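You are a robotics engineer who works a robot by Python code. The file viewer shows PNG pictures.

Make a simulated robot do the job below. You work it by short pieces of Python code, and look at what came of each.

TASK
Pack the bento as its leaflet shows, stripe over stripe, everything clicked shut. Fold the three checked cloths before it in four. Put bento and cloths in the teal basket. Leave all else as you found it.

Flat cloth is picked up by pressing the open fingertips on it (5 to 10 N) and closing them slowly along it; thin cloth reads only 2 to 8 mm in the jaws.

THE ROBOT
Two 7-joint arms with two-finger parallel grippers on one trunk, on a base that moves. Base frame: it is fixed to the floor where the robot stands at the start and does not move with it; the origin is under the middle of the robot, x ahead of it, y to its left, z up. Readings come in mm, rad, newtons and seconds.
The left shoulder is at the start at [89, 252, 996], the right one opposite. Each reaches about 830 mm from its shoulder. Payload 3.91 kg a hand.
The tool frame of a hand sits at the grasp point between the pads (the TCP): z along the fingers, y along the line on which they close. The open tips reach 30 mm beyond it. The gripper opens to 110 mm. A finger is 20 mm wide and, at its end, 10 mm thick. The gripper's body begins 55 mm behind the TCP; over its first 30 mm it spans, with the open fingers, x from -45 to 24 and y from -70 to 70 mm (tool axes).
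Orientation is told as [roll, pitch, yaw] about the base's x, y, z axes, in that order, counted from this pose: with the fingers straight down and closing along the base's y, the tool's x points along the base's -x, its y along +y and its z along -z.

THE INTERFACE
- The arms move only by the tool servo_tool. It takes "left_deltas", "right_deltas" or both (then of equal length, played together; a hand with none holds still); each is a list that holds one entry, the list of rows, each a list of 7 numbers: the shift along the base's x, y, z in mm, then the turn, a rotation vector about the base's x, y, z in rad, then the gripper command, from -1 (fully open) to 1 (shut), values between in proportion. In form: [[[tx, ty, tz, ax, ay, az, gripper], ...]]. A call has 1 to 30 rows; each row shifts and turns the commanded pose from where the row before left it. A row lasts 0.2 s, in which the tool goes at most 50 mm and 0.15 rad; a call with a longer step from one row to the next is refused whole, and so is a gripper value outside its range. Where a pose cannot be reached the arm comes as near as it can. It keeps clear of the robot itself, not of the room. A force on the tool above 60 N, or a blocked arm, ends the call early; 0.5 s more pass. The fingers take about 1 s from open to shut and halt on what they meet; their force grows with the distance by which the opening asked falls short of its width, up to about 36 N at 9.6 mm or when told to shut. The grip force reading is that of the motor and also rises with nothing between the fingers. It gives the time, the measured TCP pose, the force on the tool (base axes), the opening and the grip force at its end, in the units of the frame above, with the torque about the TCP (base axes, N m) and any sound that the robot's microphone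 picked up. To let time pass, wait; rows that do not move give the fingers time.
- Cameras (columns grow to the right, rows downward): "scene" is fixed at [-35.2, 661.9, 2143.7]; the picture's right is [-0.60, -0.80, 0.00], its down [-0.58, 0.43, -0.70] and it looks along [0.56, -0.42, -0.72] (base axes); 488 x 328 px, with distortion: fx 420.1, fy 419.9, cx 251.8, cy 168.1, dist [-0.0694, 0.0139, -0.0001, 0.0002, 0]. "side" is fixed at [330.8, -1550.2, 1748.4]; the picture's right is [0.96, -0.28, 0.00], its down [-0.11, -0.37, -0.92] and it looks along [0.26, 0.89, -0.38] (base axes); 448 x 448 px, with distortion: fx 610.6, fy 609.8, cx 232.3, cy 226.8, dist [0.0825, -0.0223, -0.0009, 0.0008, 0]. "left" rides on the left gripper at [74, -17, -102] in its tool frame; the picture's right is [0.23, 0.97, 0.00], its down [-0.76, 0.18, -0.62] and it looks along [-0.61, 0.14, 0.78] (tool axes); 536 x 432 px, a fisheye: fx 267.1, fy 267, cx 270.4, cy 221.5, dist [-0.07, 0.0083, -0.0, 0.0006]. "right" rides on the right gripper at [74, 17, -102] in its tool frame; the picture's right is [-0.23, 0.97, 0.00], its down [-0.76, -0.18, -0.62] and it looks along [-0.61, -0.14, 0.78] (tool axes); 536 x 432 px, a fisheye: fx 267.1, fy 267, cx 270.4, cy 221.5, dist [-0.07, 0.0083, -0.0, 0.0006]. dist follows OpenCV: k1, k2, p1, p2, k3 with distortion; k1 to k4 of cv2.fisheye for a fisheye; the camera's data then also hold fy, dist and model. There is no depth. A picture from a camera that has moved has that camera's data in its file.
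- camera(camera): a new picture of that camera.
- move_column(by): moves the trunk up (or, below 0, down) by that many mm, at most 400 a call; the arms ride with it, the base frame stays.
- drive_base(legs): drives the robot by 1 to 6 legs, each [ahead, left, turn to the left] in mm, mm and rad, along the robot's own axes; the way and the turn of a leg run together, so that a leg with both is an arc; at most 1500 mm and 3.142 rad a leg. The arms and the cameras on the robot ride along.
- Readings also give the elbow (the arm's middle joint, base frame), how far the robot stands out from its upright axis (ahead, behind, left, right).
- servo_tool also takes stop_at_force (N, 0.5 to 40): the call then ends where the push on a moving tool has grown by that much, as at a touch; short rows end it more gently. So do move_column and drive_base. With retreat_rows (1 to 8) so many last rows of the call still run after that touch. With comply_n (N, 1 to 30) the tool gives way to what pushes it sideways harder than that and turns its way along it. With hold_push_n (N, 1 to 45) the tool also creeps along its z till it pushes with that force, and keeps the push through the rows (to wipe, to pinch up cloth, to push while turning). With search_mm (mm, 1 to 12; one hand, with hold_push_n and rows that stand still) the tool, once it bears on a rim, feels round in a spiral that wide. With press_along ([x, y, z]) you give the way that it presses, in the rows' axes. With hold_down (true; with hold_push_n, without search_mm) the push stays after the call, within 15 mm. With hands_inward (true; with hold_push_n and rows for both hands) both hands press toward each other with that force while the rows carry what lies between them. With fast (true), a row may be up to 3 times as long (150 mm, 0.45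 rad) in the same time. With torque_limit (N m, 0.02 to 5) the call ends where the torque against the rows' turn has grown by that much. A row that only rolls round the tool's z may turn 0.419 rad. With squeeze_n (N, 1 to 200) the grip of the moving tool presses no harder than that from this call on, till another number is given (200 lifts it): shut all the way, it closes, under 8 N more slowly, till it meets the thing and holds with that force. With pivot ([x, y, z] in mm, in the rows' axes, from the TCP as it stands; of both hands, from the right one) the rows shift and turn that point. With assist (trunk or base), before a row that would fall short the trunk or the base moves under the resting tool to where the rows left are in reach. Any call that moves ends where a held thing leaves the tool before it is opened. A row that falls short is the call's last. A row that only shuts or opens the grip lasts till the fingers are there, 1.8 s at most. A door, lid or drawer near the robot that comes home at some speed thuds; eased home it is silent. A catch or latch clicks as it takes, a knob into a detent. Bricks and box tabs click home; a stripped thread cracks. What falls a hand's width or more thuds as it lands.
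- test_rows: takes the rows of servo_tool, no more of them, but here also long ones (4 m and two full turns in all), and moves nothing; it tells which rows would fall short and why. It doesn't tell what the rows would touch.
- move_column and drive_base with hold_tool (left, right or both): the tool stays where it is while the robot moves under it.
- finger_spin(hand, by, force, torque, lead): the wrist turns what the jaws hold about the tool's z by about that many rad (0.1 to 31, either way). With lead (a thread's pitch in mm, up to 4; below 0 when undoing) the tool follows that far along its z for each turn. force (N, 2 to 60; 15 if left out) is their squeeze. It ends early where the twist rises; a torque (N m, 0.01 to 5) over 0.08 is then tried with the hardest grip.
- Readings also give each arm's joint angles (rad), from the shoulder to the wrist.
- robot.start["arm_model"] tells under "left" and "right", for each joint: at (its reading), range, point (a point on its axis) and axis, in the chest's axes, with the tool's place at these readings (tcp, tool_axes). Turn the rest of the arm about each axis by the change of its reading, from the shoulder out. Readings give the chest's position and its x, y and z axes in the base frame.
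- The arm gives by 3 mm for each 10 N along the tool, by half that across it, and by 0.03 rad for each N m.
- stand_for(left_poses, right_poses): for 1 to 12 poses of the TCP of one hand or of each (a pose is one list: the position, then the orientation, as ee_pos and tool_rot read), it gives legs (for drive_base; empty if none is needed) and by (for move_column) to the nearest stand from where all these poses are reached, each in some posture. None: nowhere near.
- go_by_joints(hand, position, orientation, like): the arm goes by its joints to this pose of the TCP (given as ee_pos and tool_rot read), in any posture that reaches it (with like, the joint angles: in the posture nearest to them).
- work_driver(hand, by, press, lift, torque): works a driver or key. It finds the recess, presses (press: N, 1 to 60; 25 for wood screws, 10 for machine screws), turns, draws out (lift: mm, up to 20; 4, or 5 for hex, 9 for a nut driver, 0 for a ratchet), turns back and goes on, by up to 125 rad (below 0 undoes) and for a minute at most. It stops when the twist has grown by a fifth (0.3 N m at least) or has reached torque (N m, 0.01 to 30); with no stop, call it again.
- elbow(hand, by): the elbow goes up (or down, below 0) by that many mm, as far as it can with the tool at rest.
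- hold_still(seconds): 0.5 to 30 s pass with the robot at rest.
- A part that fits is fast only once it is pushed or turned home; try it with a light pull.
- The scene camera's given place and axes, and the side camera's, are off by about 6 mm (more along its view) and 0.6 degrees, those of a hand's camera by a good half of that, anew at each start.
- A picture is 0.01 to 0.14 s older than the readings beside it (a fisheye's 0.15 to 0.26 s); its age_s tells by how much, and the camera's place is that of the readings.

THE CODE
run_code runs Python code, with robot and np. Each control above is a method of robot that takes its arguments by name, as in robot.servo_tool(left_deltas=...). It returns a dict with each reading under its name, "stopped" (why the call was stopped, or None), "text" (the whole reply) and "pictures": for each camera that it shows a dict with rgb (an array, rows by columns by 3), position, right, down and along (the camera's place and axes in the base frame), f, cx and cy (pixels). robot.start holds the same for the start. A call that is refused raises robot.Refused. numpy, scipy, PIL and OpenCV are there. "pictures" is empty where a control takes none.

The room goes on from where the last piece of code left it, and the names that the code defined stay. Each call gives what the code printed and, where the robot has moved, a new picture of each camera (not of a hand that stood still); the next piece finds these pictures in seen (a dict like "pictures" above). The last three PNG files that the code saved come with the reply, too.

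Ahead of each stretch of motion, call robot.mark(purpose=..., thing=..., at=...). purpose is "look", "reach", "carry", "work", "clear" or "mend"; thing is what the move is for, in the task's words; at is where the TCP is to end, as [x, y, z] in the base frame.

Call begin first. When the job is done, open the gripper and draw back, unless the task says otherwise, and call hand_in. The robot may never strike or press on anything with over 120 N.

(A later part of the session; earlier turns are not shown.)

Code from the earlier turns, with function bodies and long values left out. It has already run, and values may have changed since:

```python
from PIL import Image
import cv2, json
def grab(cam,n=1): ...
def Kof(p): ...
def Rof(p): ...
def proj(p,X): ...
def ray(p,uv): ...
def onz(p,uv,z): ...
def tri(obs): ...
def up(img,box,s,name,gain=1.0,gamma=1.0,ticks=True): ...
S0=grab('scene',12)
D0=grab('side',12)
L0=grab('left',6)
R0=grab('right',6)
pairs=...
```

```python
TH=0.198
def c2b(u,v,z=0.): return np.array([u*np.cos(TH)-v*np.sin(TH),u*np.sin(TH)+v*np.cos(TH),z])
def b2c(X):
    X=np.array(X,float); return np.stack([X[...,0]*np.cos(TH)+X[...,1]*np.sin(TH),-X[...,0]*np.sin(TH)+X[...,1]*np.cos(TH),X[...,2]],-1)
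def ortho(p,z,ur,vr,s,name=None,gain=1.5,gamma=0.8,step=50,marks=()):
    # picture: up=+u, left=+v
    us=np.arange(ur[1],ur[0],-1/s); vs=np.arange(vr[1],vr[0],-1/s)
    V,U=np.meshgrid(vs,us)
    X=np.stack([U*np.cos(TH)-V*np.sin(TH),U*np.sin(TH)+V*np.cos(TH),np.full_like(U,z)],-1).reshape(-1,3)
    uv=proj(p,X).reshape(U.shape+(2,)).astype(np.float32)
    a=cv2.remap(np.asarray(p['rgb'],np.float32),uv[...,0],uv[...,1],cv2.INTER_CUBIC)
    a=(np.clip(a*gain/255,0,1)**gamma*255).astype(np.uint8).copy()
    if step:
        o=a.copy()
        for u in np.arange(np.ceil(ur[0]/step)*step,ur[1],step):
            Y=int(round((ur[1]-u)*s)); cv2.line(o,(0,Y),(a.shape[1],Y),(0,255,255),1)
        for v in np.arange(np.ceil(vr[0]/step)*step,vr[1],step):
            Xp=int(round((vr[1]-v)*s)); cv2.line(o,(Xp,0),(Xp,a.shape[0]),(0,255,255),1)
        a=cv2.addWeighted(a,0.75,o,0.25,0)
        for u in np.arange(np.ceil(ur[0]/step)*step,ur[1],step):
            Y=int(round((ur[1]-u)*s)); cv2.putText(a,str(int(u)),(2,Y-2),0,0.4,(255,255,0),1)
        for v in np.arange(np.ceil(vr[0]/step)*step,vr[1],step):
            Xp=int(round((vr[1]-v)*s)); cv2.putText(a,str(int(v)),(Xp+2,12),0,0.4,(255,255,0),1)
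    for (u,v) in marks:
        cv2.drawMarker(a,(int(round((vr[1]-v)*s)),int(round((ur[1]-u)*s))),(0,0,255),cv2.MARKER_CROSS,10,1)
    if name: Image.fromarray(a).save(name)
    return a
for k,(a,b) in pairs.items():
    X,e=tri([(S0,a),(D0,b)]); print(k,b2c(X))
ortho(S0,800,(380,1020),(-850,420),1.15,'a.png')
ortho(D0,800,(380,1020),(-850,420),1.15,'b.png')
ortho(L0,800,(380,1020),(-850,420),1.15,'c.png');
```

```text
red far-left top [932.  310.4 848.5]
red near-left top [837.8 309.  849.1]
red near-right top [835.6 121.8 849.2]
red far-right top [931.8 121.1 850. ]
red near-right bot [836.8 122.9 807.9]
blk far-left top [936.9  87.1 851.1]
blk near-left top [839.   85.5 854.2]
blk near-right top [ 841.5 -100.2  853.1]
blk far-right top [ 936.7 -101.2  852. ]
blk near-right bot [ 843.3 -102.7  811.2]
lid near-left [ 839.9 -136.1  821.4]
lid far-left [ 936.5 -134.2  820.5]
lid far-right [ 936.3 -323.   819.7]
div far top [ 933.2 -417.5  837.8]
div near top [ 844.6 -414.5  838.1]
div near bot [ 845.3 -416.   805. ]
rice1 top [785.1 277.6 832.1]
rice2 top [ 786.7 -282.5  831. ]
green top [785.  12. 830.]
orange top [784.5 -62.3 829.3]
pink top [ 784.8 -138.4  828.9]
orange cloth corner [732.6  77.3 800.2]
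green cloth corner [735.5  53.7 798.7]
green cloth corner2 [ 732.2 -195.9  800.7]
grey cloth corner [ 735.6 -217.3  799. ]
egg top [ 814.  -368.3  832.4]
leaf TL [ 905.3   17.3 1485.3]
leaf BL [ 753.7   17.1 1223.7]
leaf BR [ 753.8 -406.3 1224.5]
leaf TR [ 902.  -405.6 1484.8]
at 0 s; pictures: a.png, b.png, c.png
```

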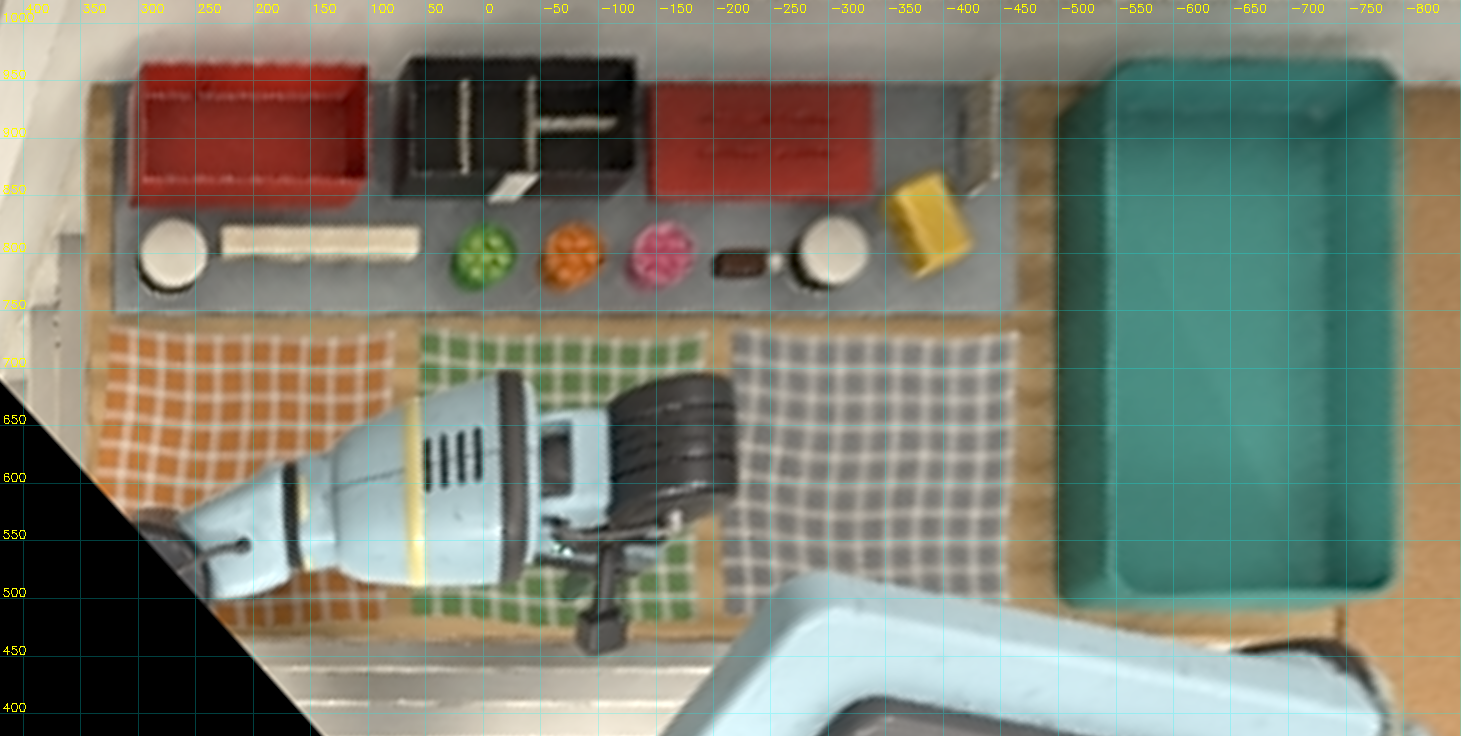

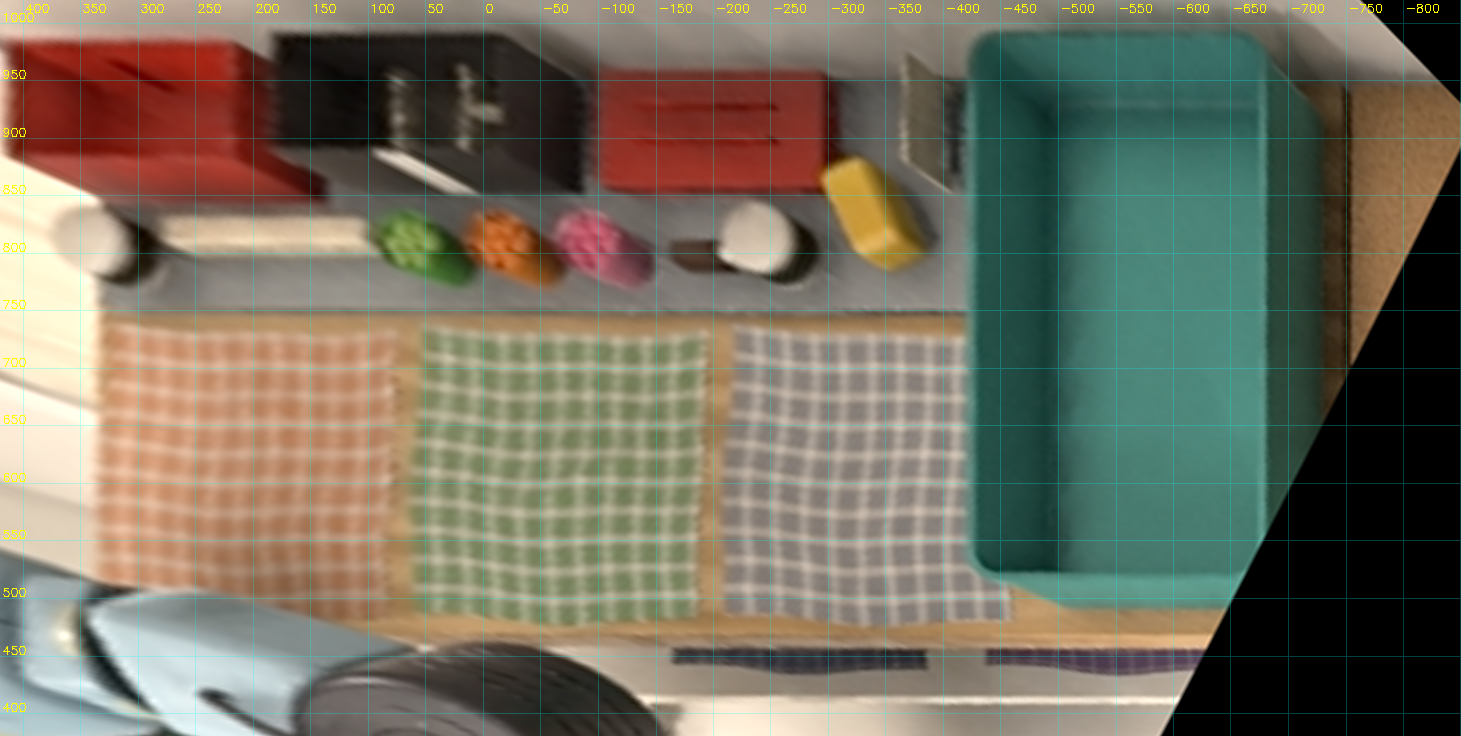

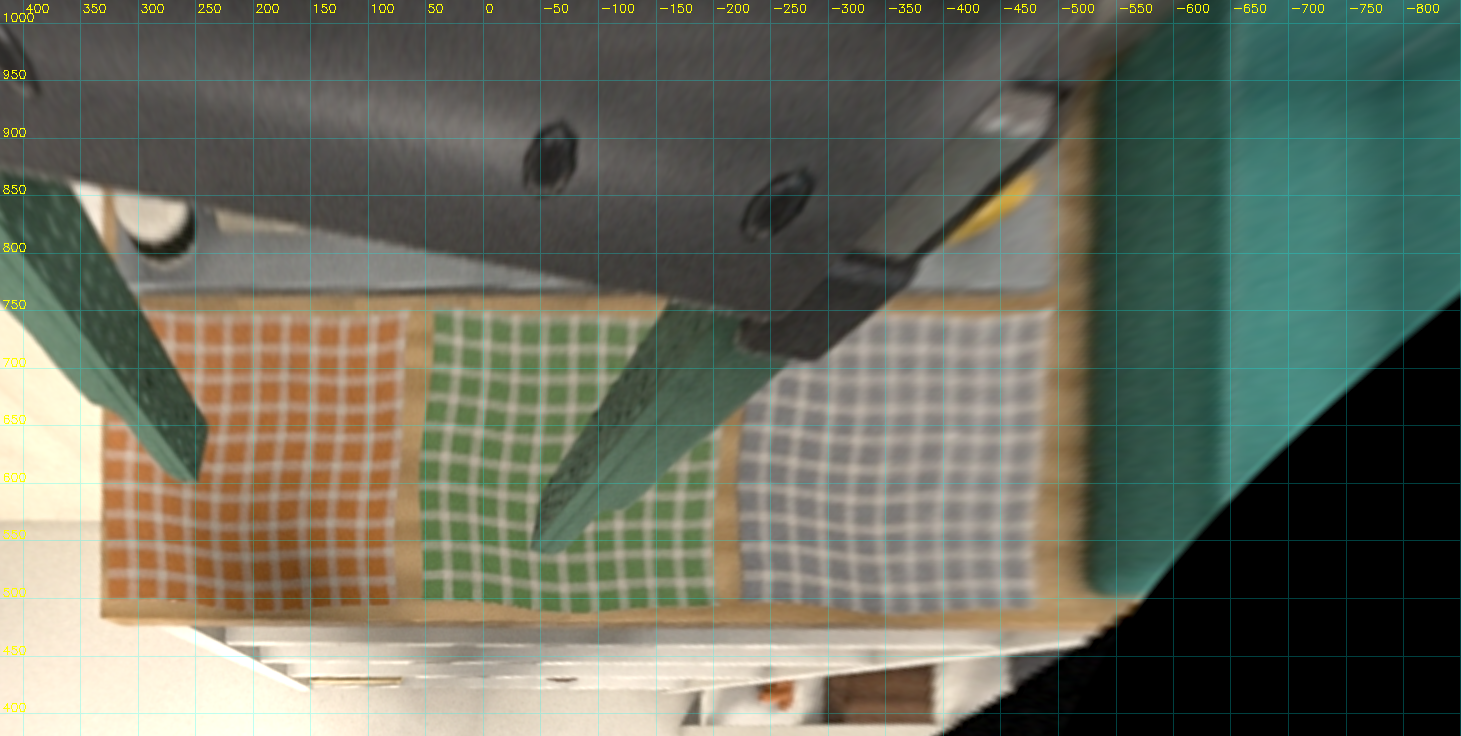

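```python
up(S0['rgb'],(0,0,488,328),3,'a.png',1.5,0.8)
up(D0['rgb'],(0,0,448,448),3,'b.png',1.5,0.8)
up(R0['rgb'],(0,0,536,432),2.6,'c.png',1.5,0.8)
print(b2c(onz(S0,[(181,139),(226.5,171)],1218)))
print(b2c(onz(D0,[(197,163),(409,295),(447,290)],1218)))
from scipy.spatial.transform import Rotation as Rot
def pose(u,v,z,yaw=0,pitch=0,roll=0):
    return list(c2b(u,v,z))+[roll,pitch,TH+yaw]
for nm,kw in [('L red',dict(left_poses=[pose(885,215,850)])),('L red tilt',dict(left_poses=[pose(885,215,850,0,-0.4)])),('R div',dict(right_poses=[pose(890,-416,850)])),('R div tilt',dict(right_poses=[pose(890,-416,850,0,-0.4)]))]:
    r=robot.stand_for(**kw); print(nm,r['text'])
```

```text
[[ 959.5   45.7 1218. ]
 [ 745.5   49.6 1218. ]]
[[ 757.    62.9 1218. ]
 [ 746.7 -871.7 1218. ]
 [ 820.3 -888.2 1218. ]]
L red legs: [[150.0, 75.0, 0.0], [0.0, 0.0, -0.524]]
by: 0.0
L red tilt legs: [[150.0, 75.0, 0.0]]
by: 0.0
R div legs: [[225.0, -150.0, 0.0], [0.0, 0.0, 0.524]]
by: 0.0
R div tilt legs: [[225.0, -150.0, 0.0], [0.0, 0.0, 0.262]]
by: -100.0
at 0 s; pictures: scene, side, a.png, b.png, c.png
```

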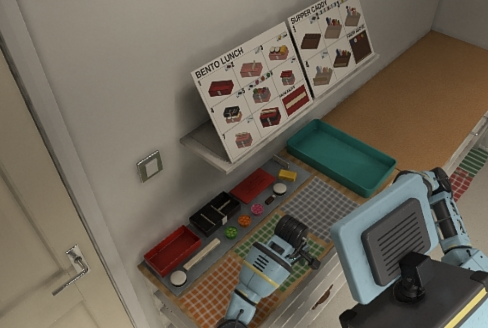

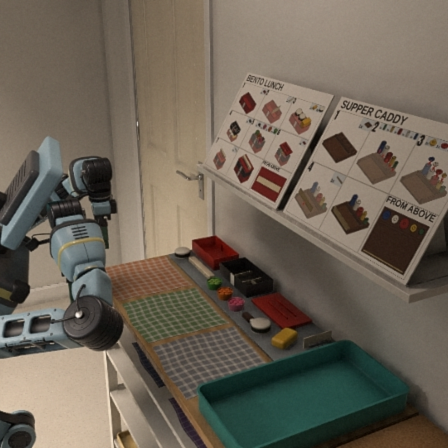

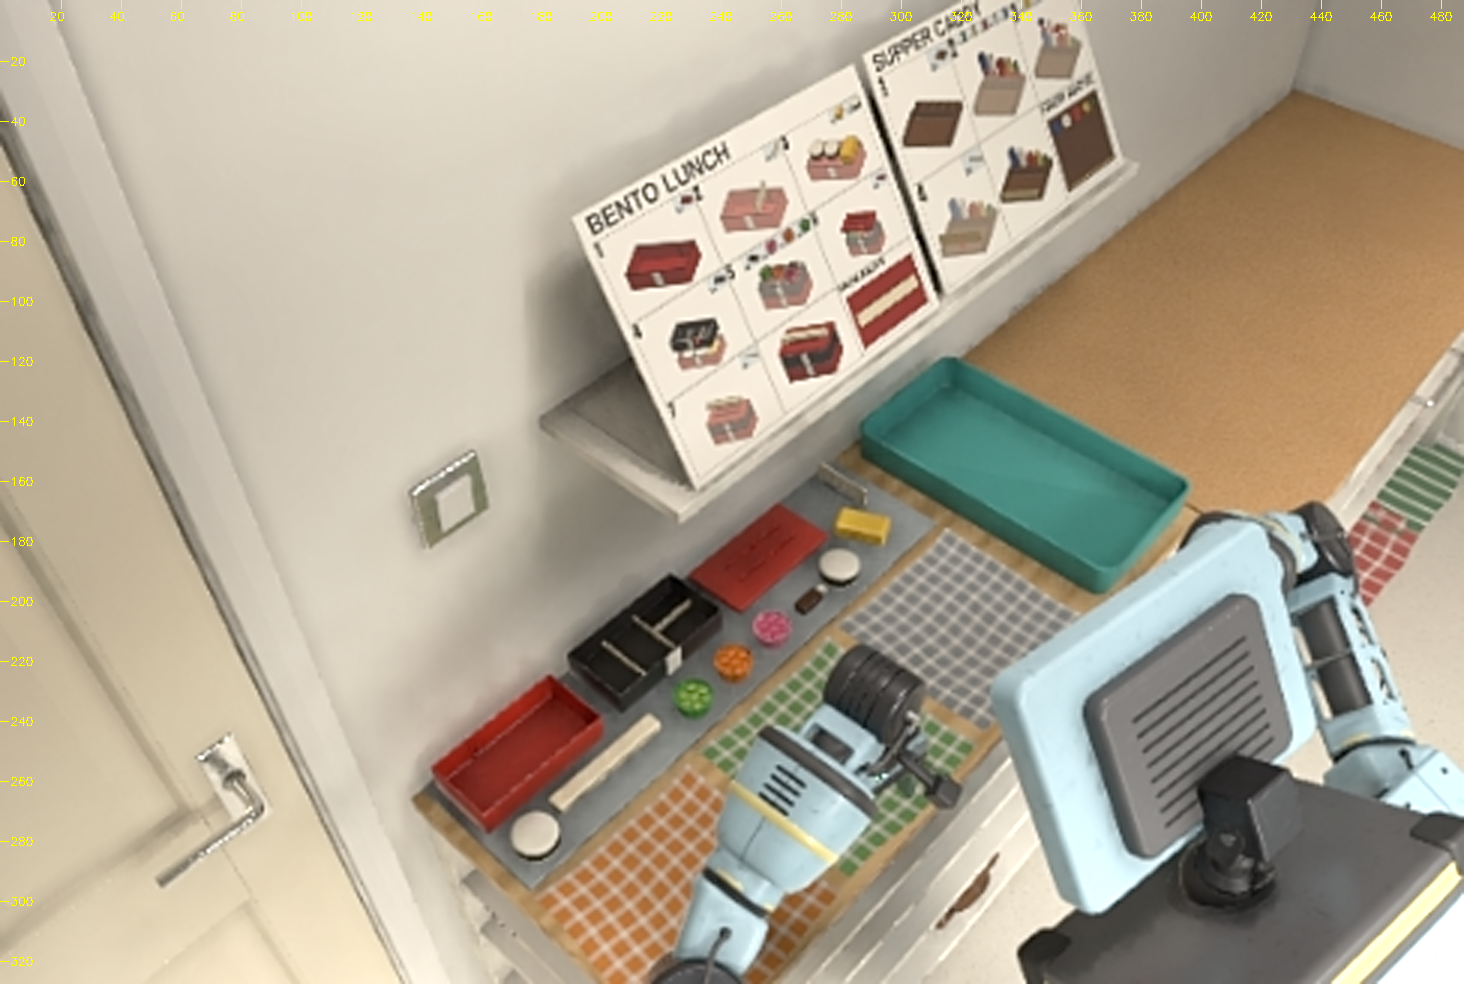

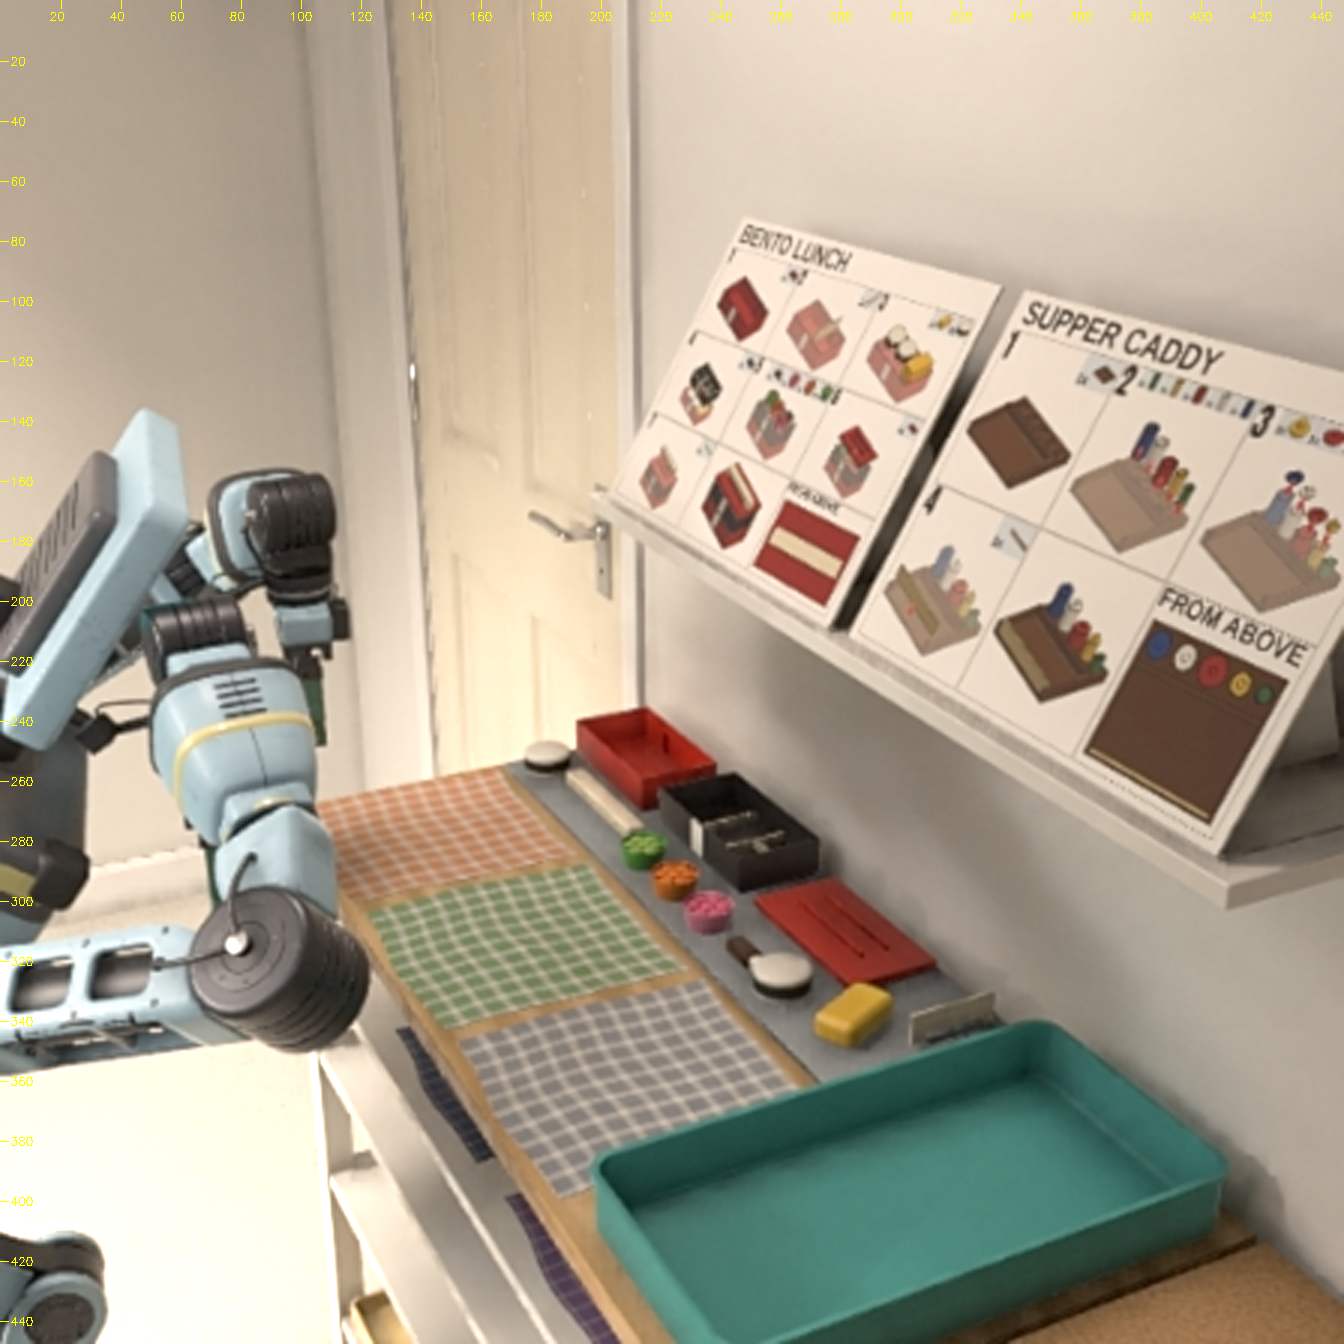

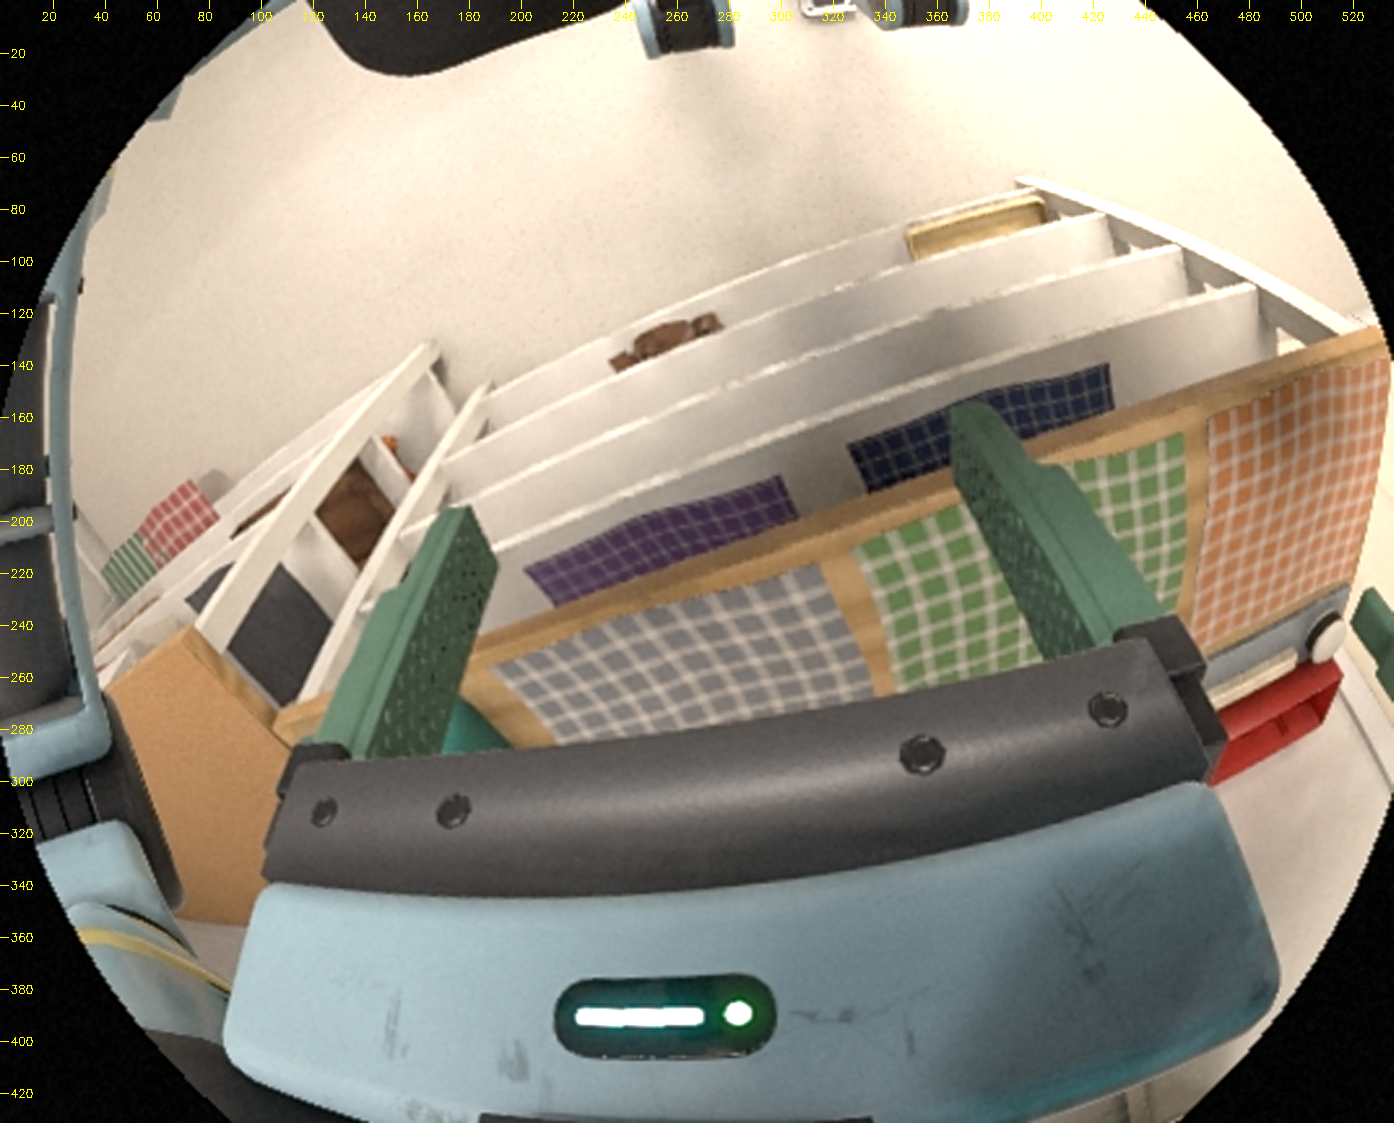

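```python
print('wheel',onz(R0,[(265,21),(355,10)],60))
for z in (300,600,900,1000): print(z,onz(R0,[(160,28),(130,15),(230,5)],z))
up(L0['rgb'],(0,100,270,310),5,'a.png',1.5,0.8)
up(L0['rgb'],(230,100,450,310),5,'b.png',1.5,0.8)
up(R0['rgb'],(296,110,536,320),5,'c.png',1.5,0.8)
```

```text
wheel [[ 149.6 -122.4   60. ]
 [ 145.7  240.8   60. ]]
300 [[  77.3 -440.4  300. ]
 [ -31.8 -529.5  300. ]
 [  88.2 -209.   300. ]]
600 [[ 144.2 -327.1  600. ]
 [  74.3 -384.1  600. ]
 [ 151.2 -178.7  600. ]]
900 [[ 211.2 -213.7  900. ]
 [ 180.4 -238.8  900. ]
 [ 214.2 -148.4  900. ]]
1000 [[ 233.5 -175.9 1000. ]
 [ 215.8 -190.3 1000. ]
 [ 235.3 -138.4 1000. ]]
at 0 s; pictures: a.png, b.png, c.png
```

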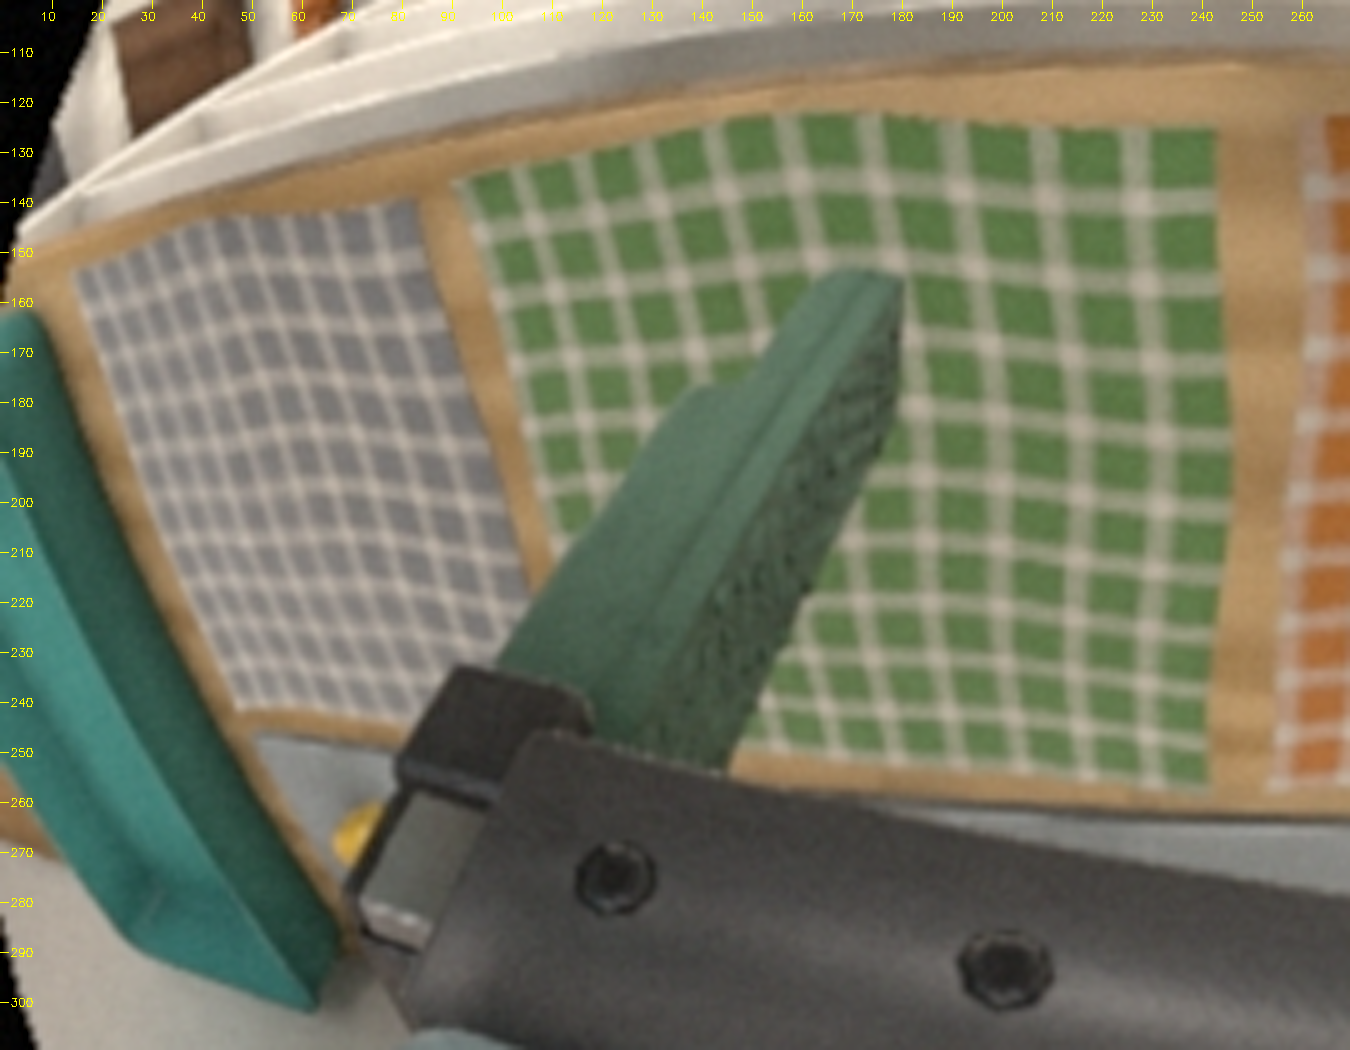

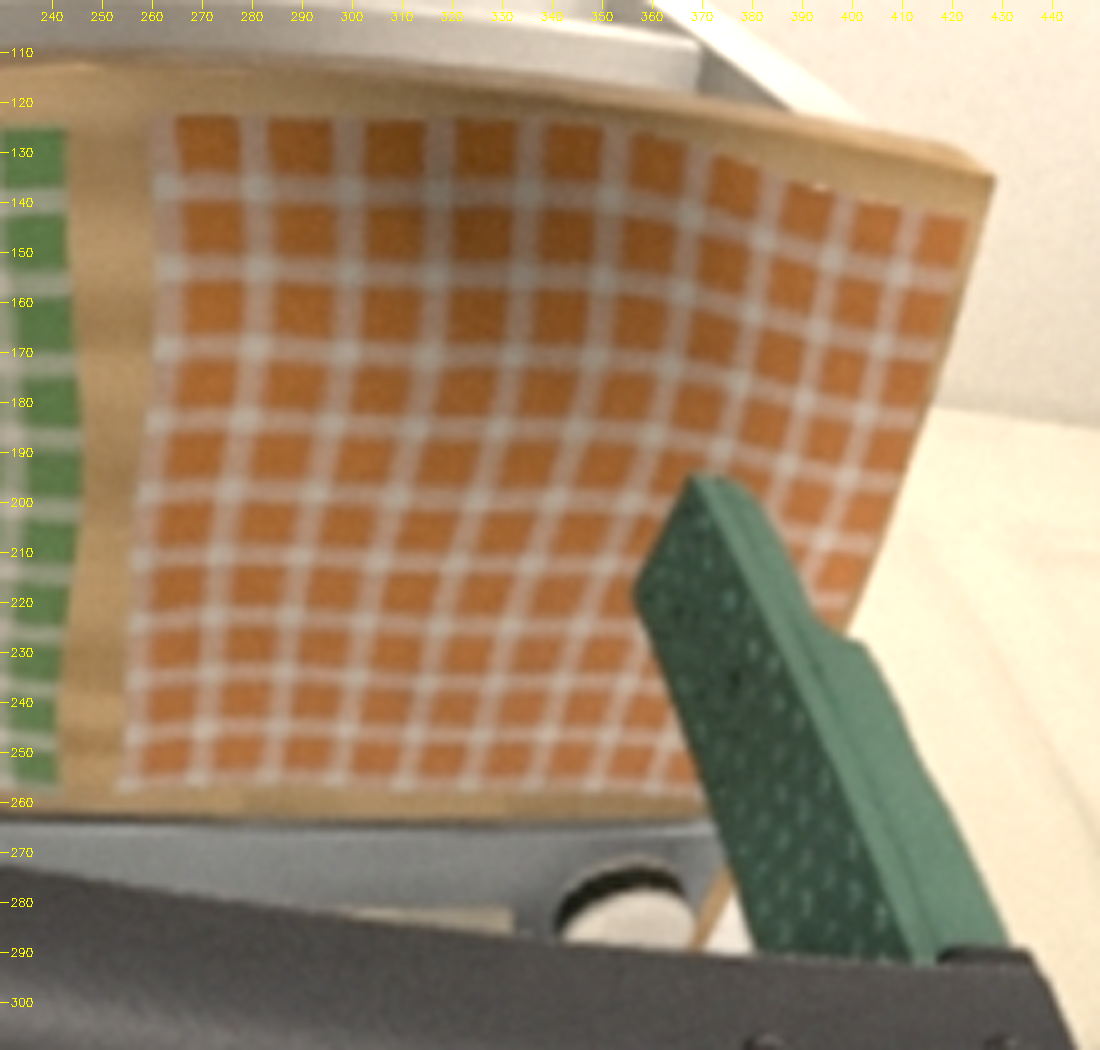

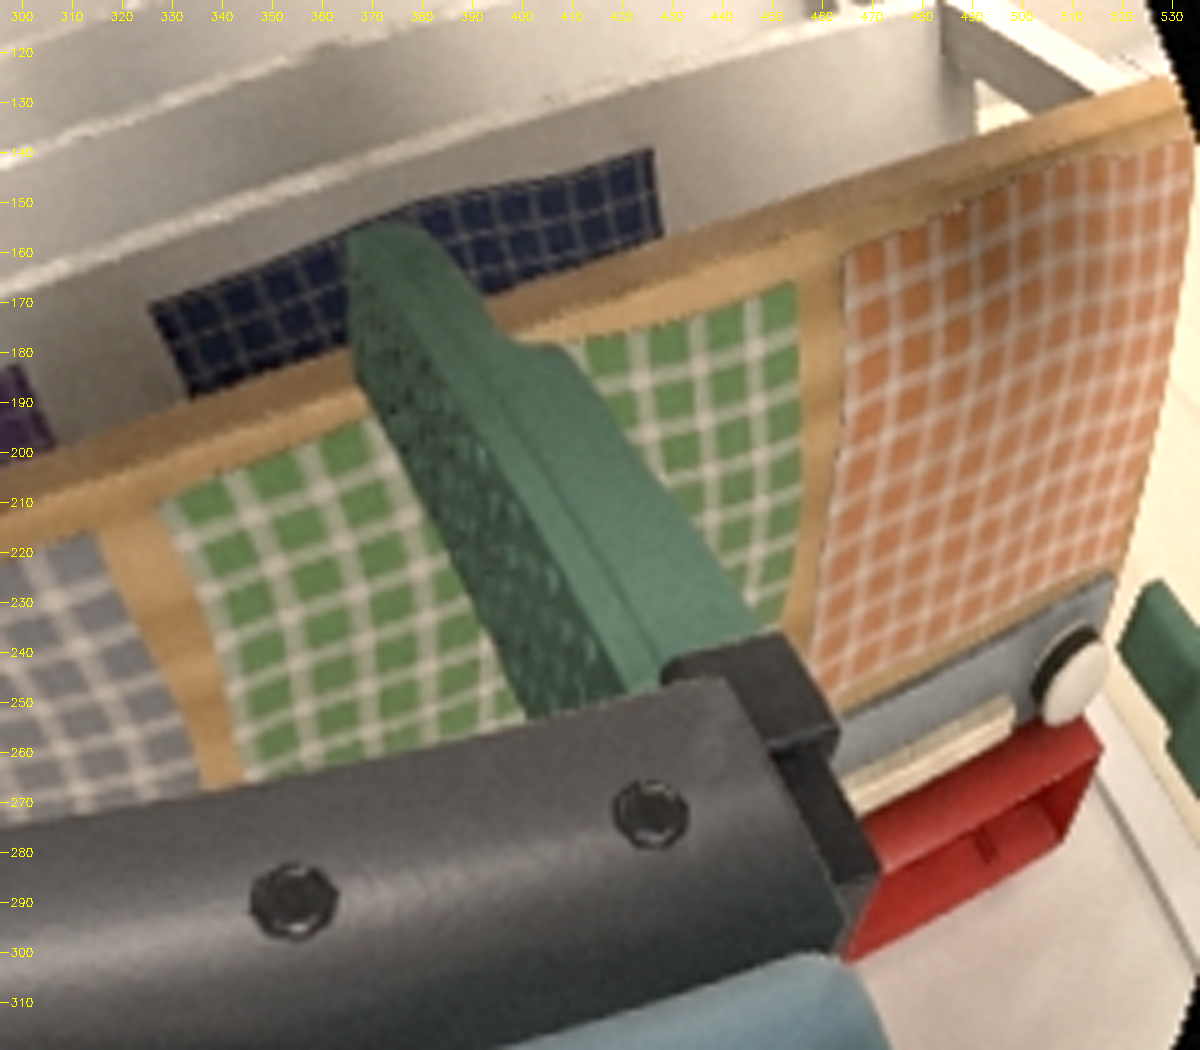

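```python
up(S0['rgb'],(270,110,410,250),8,'a.png',1.5,0.8)
up(D0['rgb'],(95,245,285,410),6,'b.png',1.5,0.8)
up(D0['rgb'],(185,325,425,448),5,'c.png',1.5,0.8)
```

```text
at 0 s; pictures: a.png, b.png, c.png
```

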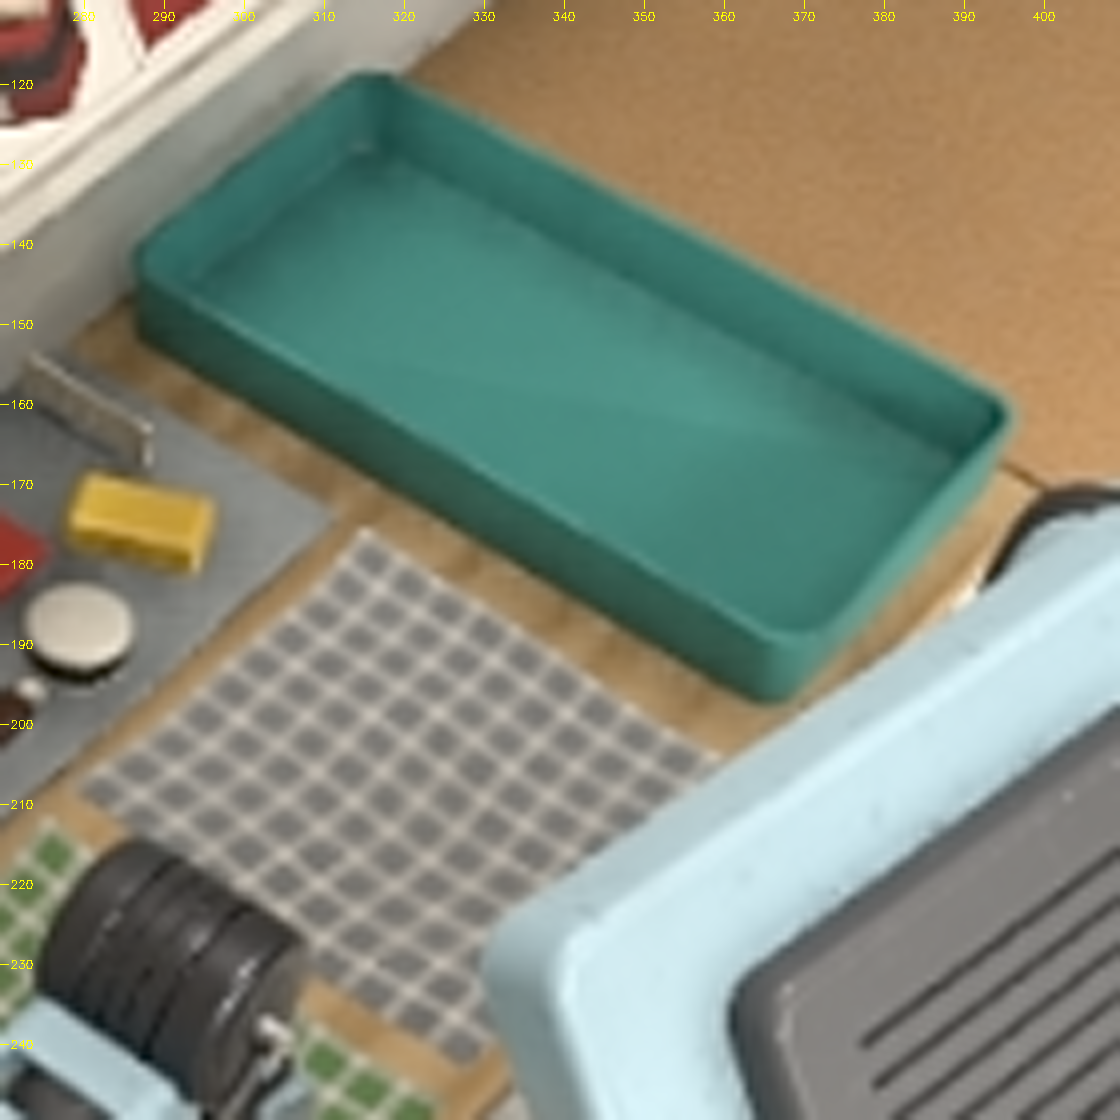

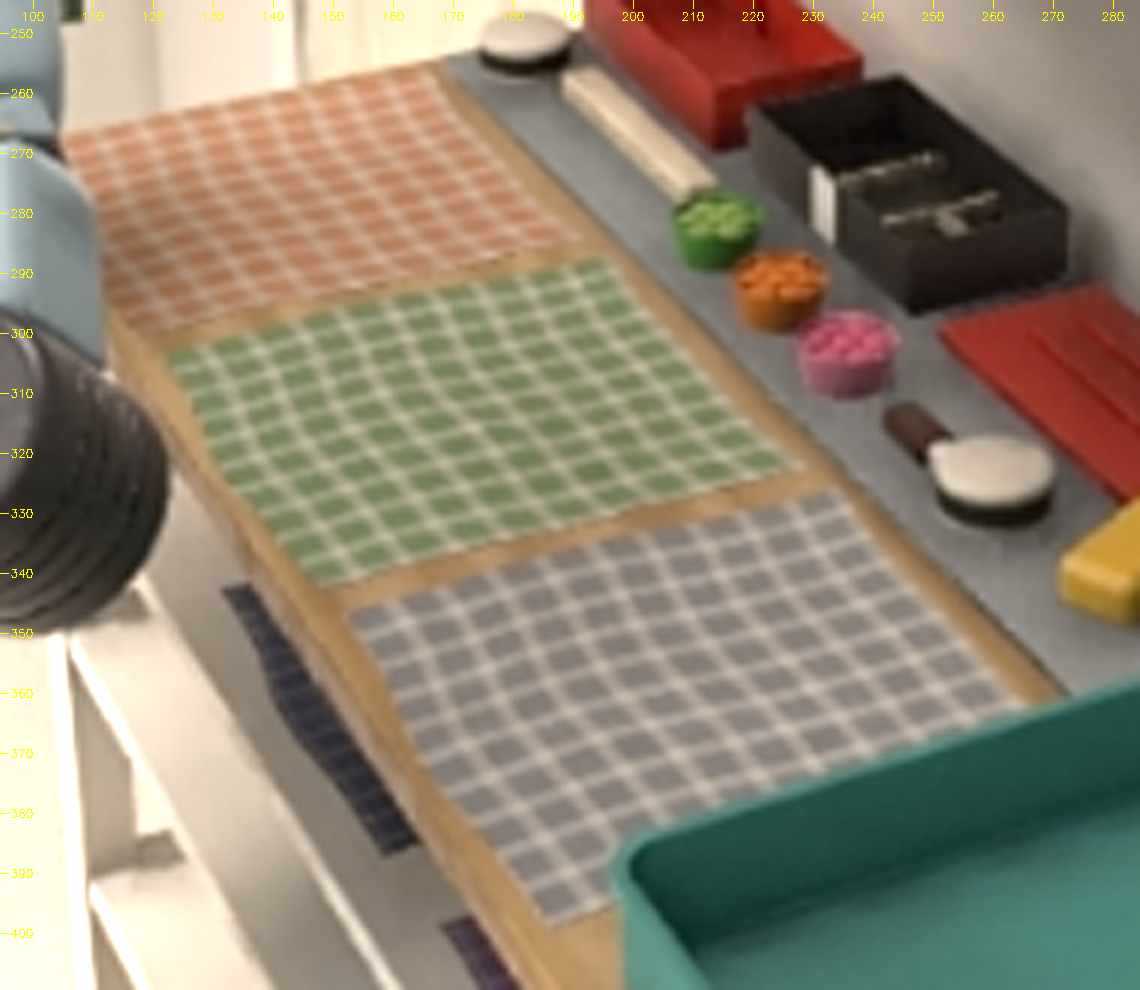

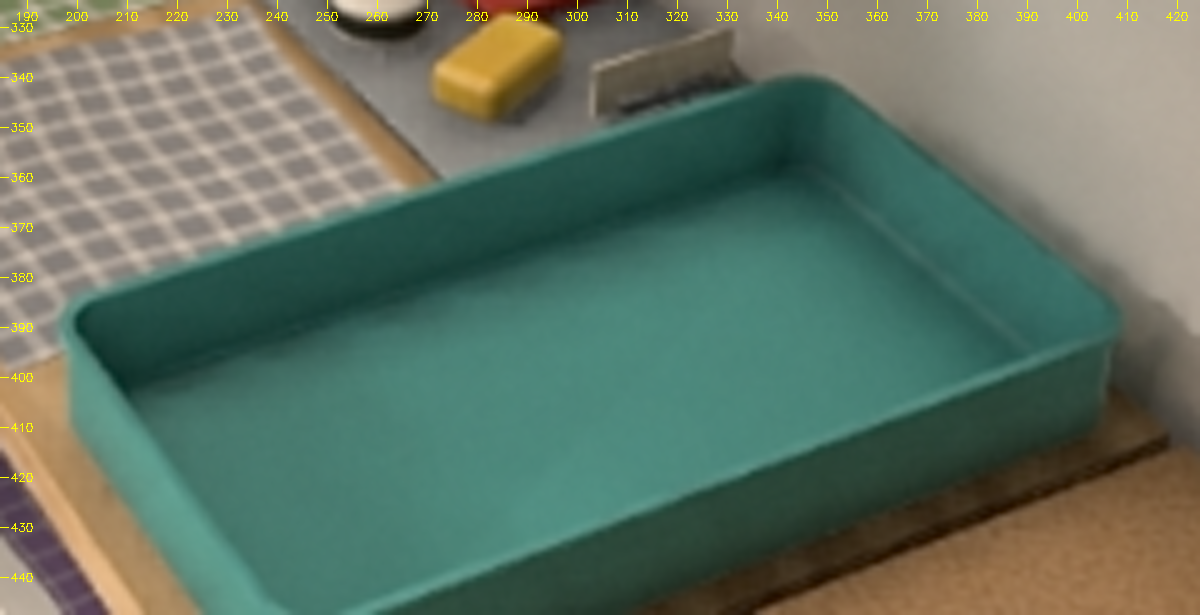

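```python
from scipy.optimize import least_squares
def adj(p,d):
    # d: 3 rot (camera axes), 3 trans (camera axes)
    R=Rof(p); R2=Rot.from_rotvec(d[:3]).as_matrix()@R
    q=dict(p); q['right'],q['down'],q['along']=R2; q['position']=np.array(p['position'])+np.array(d[3:6])@R; return q
OBS={}
for k,(a,b) in pairs.items(): OBS[k]={'S':a,'D':b}
OBS['orange cloth corner'].update(L=(253,258),R=(456.5,252.5))
OBS['green cloth corner'].update(L=(241.3,257))
OBS['green NL']={'D':(121,302.5),'L':(243,125),'R':(454.5,165.3),'S':(282.5,291.5)}
OBS['green NR']={'D':(148,342.8),'L':(89.5,135.7),'R':(327.3,210.3)}
OBS['grey NL']={'D':(152,346),'L':(82.7,139.3),'R':(314.5,215.7),'S':(328,243)}
OBS['grey NR']={'D':(186,399),'L':(14,153.7),'R':(188,255)}
OBS['grey FR']={'S':(315,175.3),'L':(46.5,242)}
OBS['mat NR']={'S':(311.5,174),'L':(50,246)}
OBS['mat NL']={'S':(176.8,296),'D':(167.5,254.3),'R':(518,224)}
OBS['orange NR']={'L':(260,122.3),'R':(463.5,160.3),'D':(118.5,301)}
OBS['red far-left top'].update(R=(508,277.5))
OBS['red near-left top'].update(R=(516,258.7))
OBS['red far-right top'].update(R=(465,302))
cams={'S':S0,'D':D0,'L':L0,'R':R0}; ck=list(cams)
names=list(OBS); X0=np.array([tri([(cams[c],uv) for c,uv in OBS[n].items()])[0] for n in names])
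flat=[n for n in names if 'cloth' in n or n.split()[-1] in('NL','NR','FR') and not n.startswith(('mat','leaf'))]
def res(x):
    cs={c:adj(cams[c],x[6*i:6*i+6]) for i,c in enumerate(ck)}; X=x[25:].reshape(-1,3); r=[]
    for j,n in enumerate(names):
        for c,uv in OBS[n].items(): r+=list((proj(cs[c],X[j])[0]-uv)/0.5)
        if n in flat: r.append((X[j,2]-x[24])/0.7)
    for i,c in enumerate(ck):
        s=1 if c in 'SD' else 0.55
        r+=list(x[6*i:6*i+3]/(0.007*s))+list(x[6*i+3:6*i+6]/(np.array([4,4,8])*s*(1 if c in 'SD' else 1.3)))
    return np.array(r)
sol=least_squares(res,np.r_[np.zeros(24),805,X0.ravel()],loss='soft_l1',x_scale=np.r_[np.tile([.01]*3+[5]*3,4),5,np.full(X0.size,5)])
x=sol.x; print(sol.cost,'table',x[24])
ADJ={c:x[6*i:6*i+6].copy() for i,c in enumerate(ck)}
for c in ck: print(c,np.degrees(ADJ[c][:3]).round(2).tolist(),ADJ[c][3:])
for n,X in zip(names,x[25:].reshape(-1,3)): print(n,b2c(X),[ (c,(proj(adj(cams[c],ADJ[c]),X)[0]-uv).round(1).tolist()) for c,uv in OBS[n].items() if c in 'LR'])
```

```text
26.320707541478274 table 803.9691990878764
S [-0.43, -0.03, -0.37] [-0.4  0.3  7.3]
D [-0.01, -0.29, -0.02] [ 1.3 -0.9 -1.9]
L [-0.14, -0.12, -0.11] [ 0.5 -0.8  3.1]
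R [-0.02, -0.14, 0.0] [ -0.3   0.2 -11. ]
red far-left top [942.4 299.2 852.7] [('R', [0.3, -0.2])]
red near-left top [847.9 298.8 853. ] [('R', [0.1, -0.1])]
red near-right top [844.8 112.2 853.2] []
red far-right top [940.6 111.9 854.1] [('R', [-0.2, 0.2])]
red near-right bot [846.1 113.3 812. ] []
blk far-left top [945.8  77.  855.5] []
blk near-left top [847.8  76.2 857.9] []
blk near-right top [ 849.5 -109.5  857.3] []
blk far-right top [ 944.5 -111.   856.5] []
blk near-right bot [ 851.5 -112.   815.6] []
lid near-left [ 847.5 -145.1  825.2] []
lid far-left [ 944.6 -144.1  825.5] []
lid far-right [ 943.1 -332.6  824.7] []
div far top [ 940.2 -427.3  843.6] []
div near top [ 850.9 -423.4  842.7] []
div near bot [ 851.9 -425.   809.9] []
rice1 top [795.1 268.1 835.8] []
rice2 top [ 794.1 -291.3  835.4] []
green top [793.9   2.9 834.1] []
orange top [793.1 -71.3 833.5] []
pink top [ 792.9 -147.4  833.1] []
orange cloth corner [742.1  68.1 804.2] [('L', [0.6, -0.3]), ('R', [-1.5, 0.2])]
green cloth corner [743.1  45.2 803.6] [('L', [-0.1, 0.4])]
green cloth corner2 [ 740.3 -204.2  804.1] []
grey cloth corner [ 743.9 -226.3  803.9] []
egg top [ 821.2 -377.3  837.3] []
leaf TL [ 911.7    7.4 1487.8] []
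leaf BL [ 761.     8.4 1226.4] []
leaf BR [ 758.3 -414.1 1226.6] []
leaf TR [ 906.  -415.6 1488.3] []
green NL [496.3  55.3 804. ] [('L', [-0.1, -0.1]), ('R', [0.4, 0.2])]
green NR [ 492.  -194.6  804.5] [('L', [1.0, 0.2]), ('R', [-0.9, -0.4])]
grey NL [ 495.3 -216.   804. ] [('L', [-0.5, 0.0]), ('R', [0.2, -0.2])]
grey NR [ 487.1 -465.2  803.6] [('L', [-0.8, -0.3]), ('R', [0.2, 0.3])]
grey FR [ 742.4 -477.8  804.1] [('L', [0.4, -0.4])]
mat NR [ 754.4 -468.8  806.9] [('L', [0.1, 0.0])]
mat NL [756.4 311.4 808.2] [('R', [0.4, 0.0])]
orange NR [492.7  77.5 803.6] [('L', [-0.1, 0.1]), ('R', [0.0, 0.0])]
at 0 s; pictures: none, as the robot has not moved
```

```python
SA=adj(S0,ADJ['S']); DA=adj(D0,ADJ['D'])
def onu(p,uv,u):
    v=ray(p,uv); o=np.array(p['position'],float); n=np.array([np.cos(TH),np.sin(TH),0]); t=(u-o@n)/(v@n); return b2c(o+v*t[:,None])
print('switch',onu(SA,[(136.5,163.5),(158,150),(162.5,168.5),(142.5,182.5)],960))
R_DOWN=np.diag([-1.,1,-1])
def rpy2R(rpy): return Rot.from_euler('xyz',rpy).as_matrix()@R_DOWN
def R2rpy(R): return Rot.from_matrix(R@R_DOWN).as_euler('xyz')
st=robot.start
def toolcam(p,pos,rpy):
    R=rpy2R(rpy); q=dict(p); q['position']=R.T@(np.array(p['position'])-np.array(pos))
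    for k in('right','down','along'): q[k]=R.T@np.array(p[k])
    return q
Lt=toolcam(L0,st['left_ee_pos'],st['left_tool_rot']); Rt=toolcam(R0,st['right_ee_pos'],st['right_tool_rot'])
print(Lt['position'],Rt['position'])
def onax(p,uv,ax,val):
    v=ray(p,uv); o=np.array(p['position'],float); t=(val-o[ax])/v[:,ax]; return o+v*t[:,None]
print('R housing x=24',onax(Rt,[(440,246),(465,298),(114,293),(101,337),(460,301),(492,370),(103,340),(86,400)],0,24))
print('R carriage x=12',onax(Rt,[(452,236),(463,256),(471,284),(112,287),(107,302)],0,12))
print('R finger x=10',onax(Rt,[(365,156),(380,154),(398,178),(408,179),(447,237),(425,245),(180,195),(168,196),(152,226),(144,229),(123,285)],0,10))
print('L finger x=10',onax(Lt,[(180,155),(167,153),(149,176),(138,177),(99,232),(368,195),(378,196),(393,225),(402,228),(431,288)],0,10))
up(S0['rgb'],(170,115,250,185),14,'a.png',1.5,0.8)
up(D0['rgb'],(60,145,130,260),10,'b.png',1.5,0.8)
up(D0['rgb'],(380,240,448,320),12,'c.png',1.5,0.8)
```

```text
switch [[ 960.   217.3 1247.6]
 [ 960.   134.  1245.1]
 [ 960.   132.5 1161.3]
 [ 960.   215.1 1160.7]]
[  73.6  -17.  -102.1] [  73.7   16.8 -101.6]
R housing x=24 [[ 24.   50.4 -60.7]
 [ 24.   49.9 -77.9]
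 [ 24.  -47.5 -59.8]
 [ 24.  -45.9 -77.1]
 [ 24.   48.3 -78.1]
 [ 24.   50.  -97.4]
 [ 24.  -44.5 -78. ]
 [ 24.  -45.1 -98.8]]
R carriage x=12 [[ 12.   65.4 -48. ]
 [ 12.   64.9 -57.5]
 [ 12.   62.3 -68.5]
 [ 12.  -66.  -46.4]
 [ 12.  -65.2 -54.4]]
R finger x=10 [[ 10.   52.8  21.2]
 [ 10.   61.5  20.9]
 [ 10.   61.1  -4.8]
 [ 10.   65.5  -7. ]
 [ 10.   64.7 -46.1]
 [ 10.   54.5 -47.1]
 [ 10.  -50.7  19.8]
 [ 10.  -59.9  22.4]
 [ 10.  -60.2  -5.2]
 [ 10.  -65.1  -6.3]
 [ 10.  -61.8 -43.8]]
L finger x=10 [[ 10.  -51.3  22.7]
 [ 10.  -59.   22.9]
 [ 10.  -59.2  -2.7]
 [ 10.  -64.1  -5. ]
 [ 10.  -64.2 -43.6]
 [ 10.   55.8  20.9]
 [ 10.   63.7  23. ]
 [ 10.   63.1  -4.5]
 [ 10.   69.   -5.4]
 [ 10.   69.1 -46. ]]
at 0 s; pictures: a.png, b.png, c.png
```

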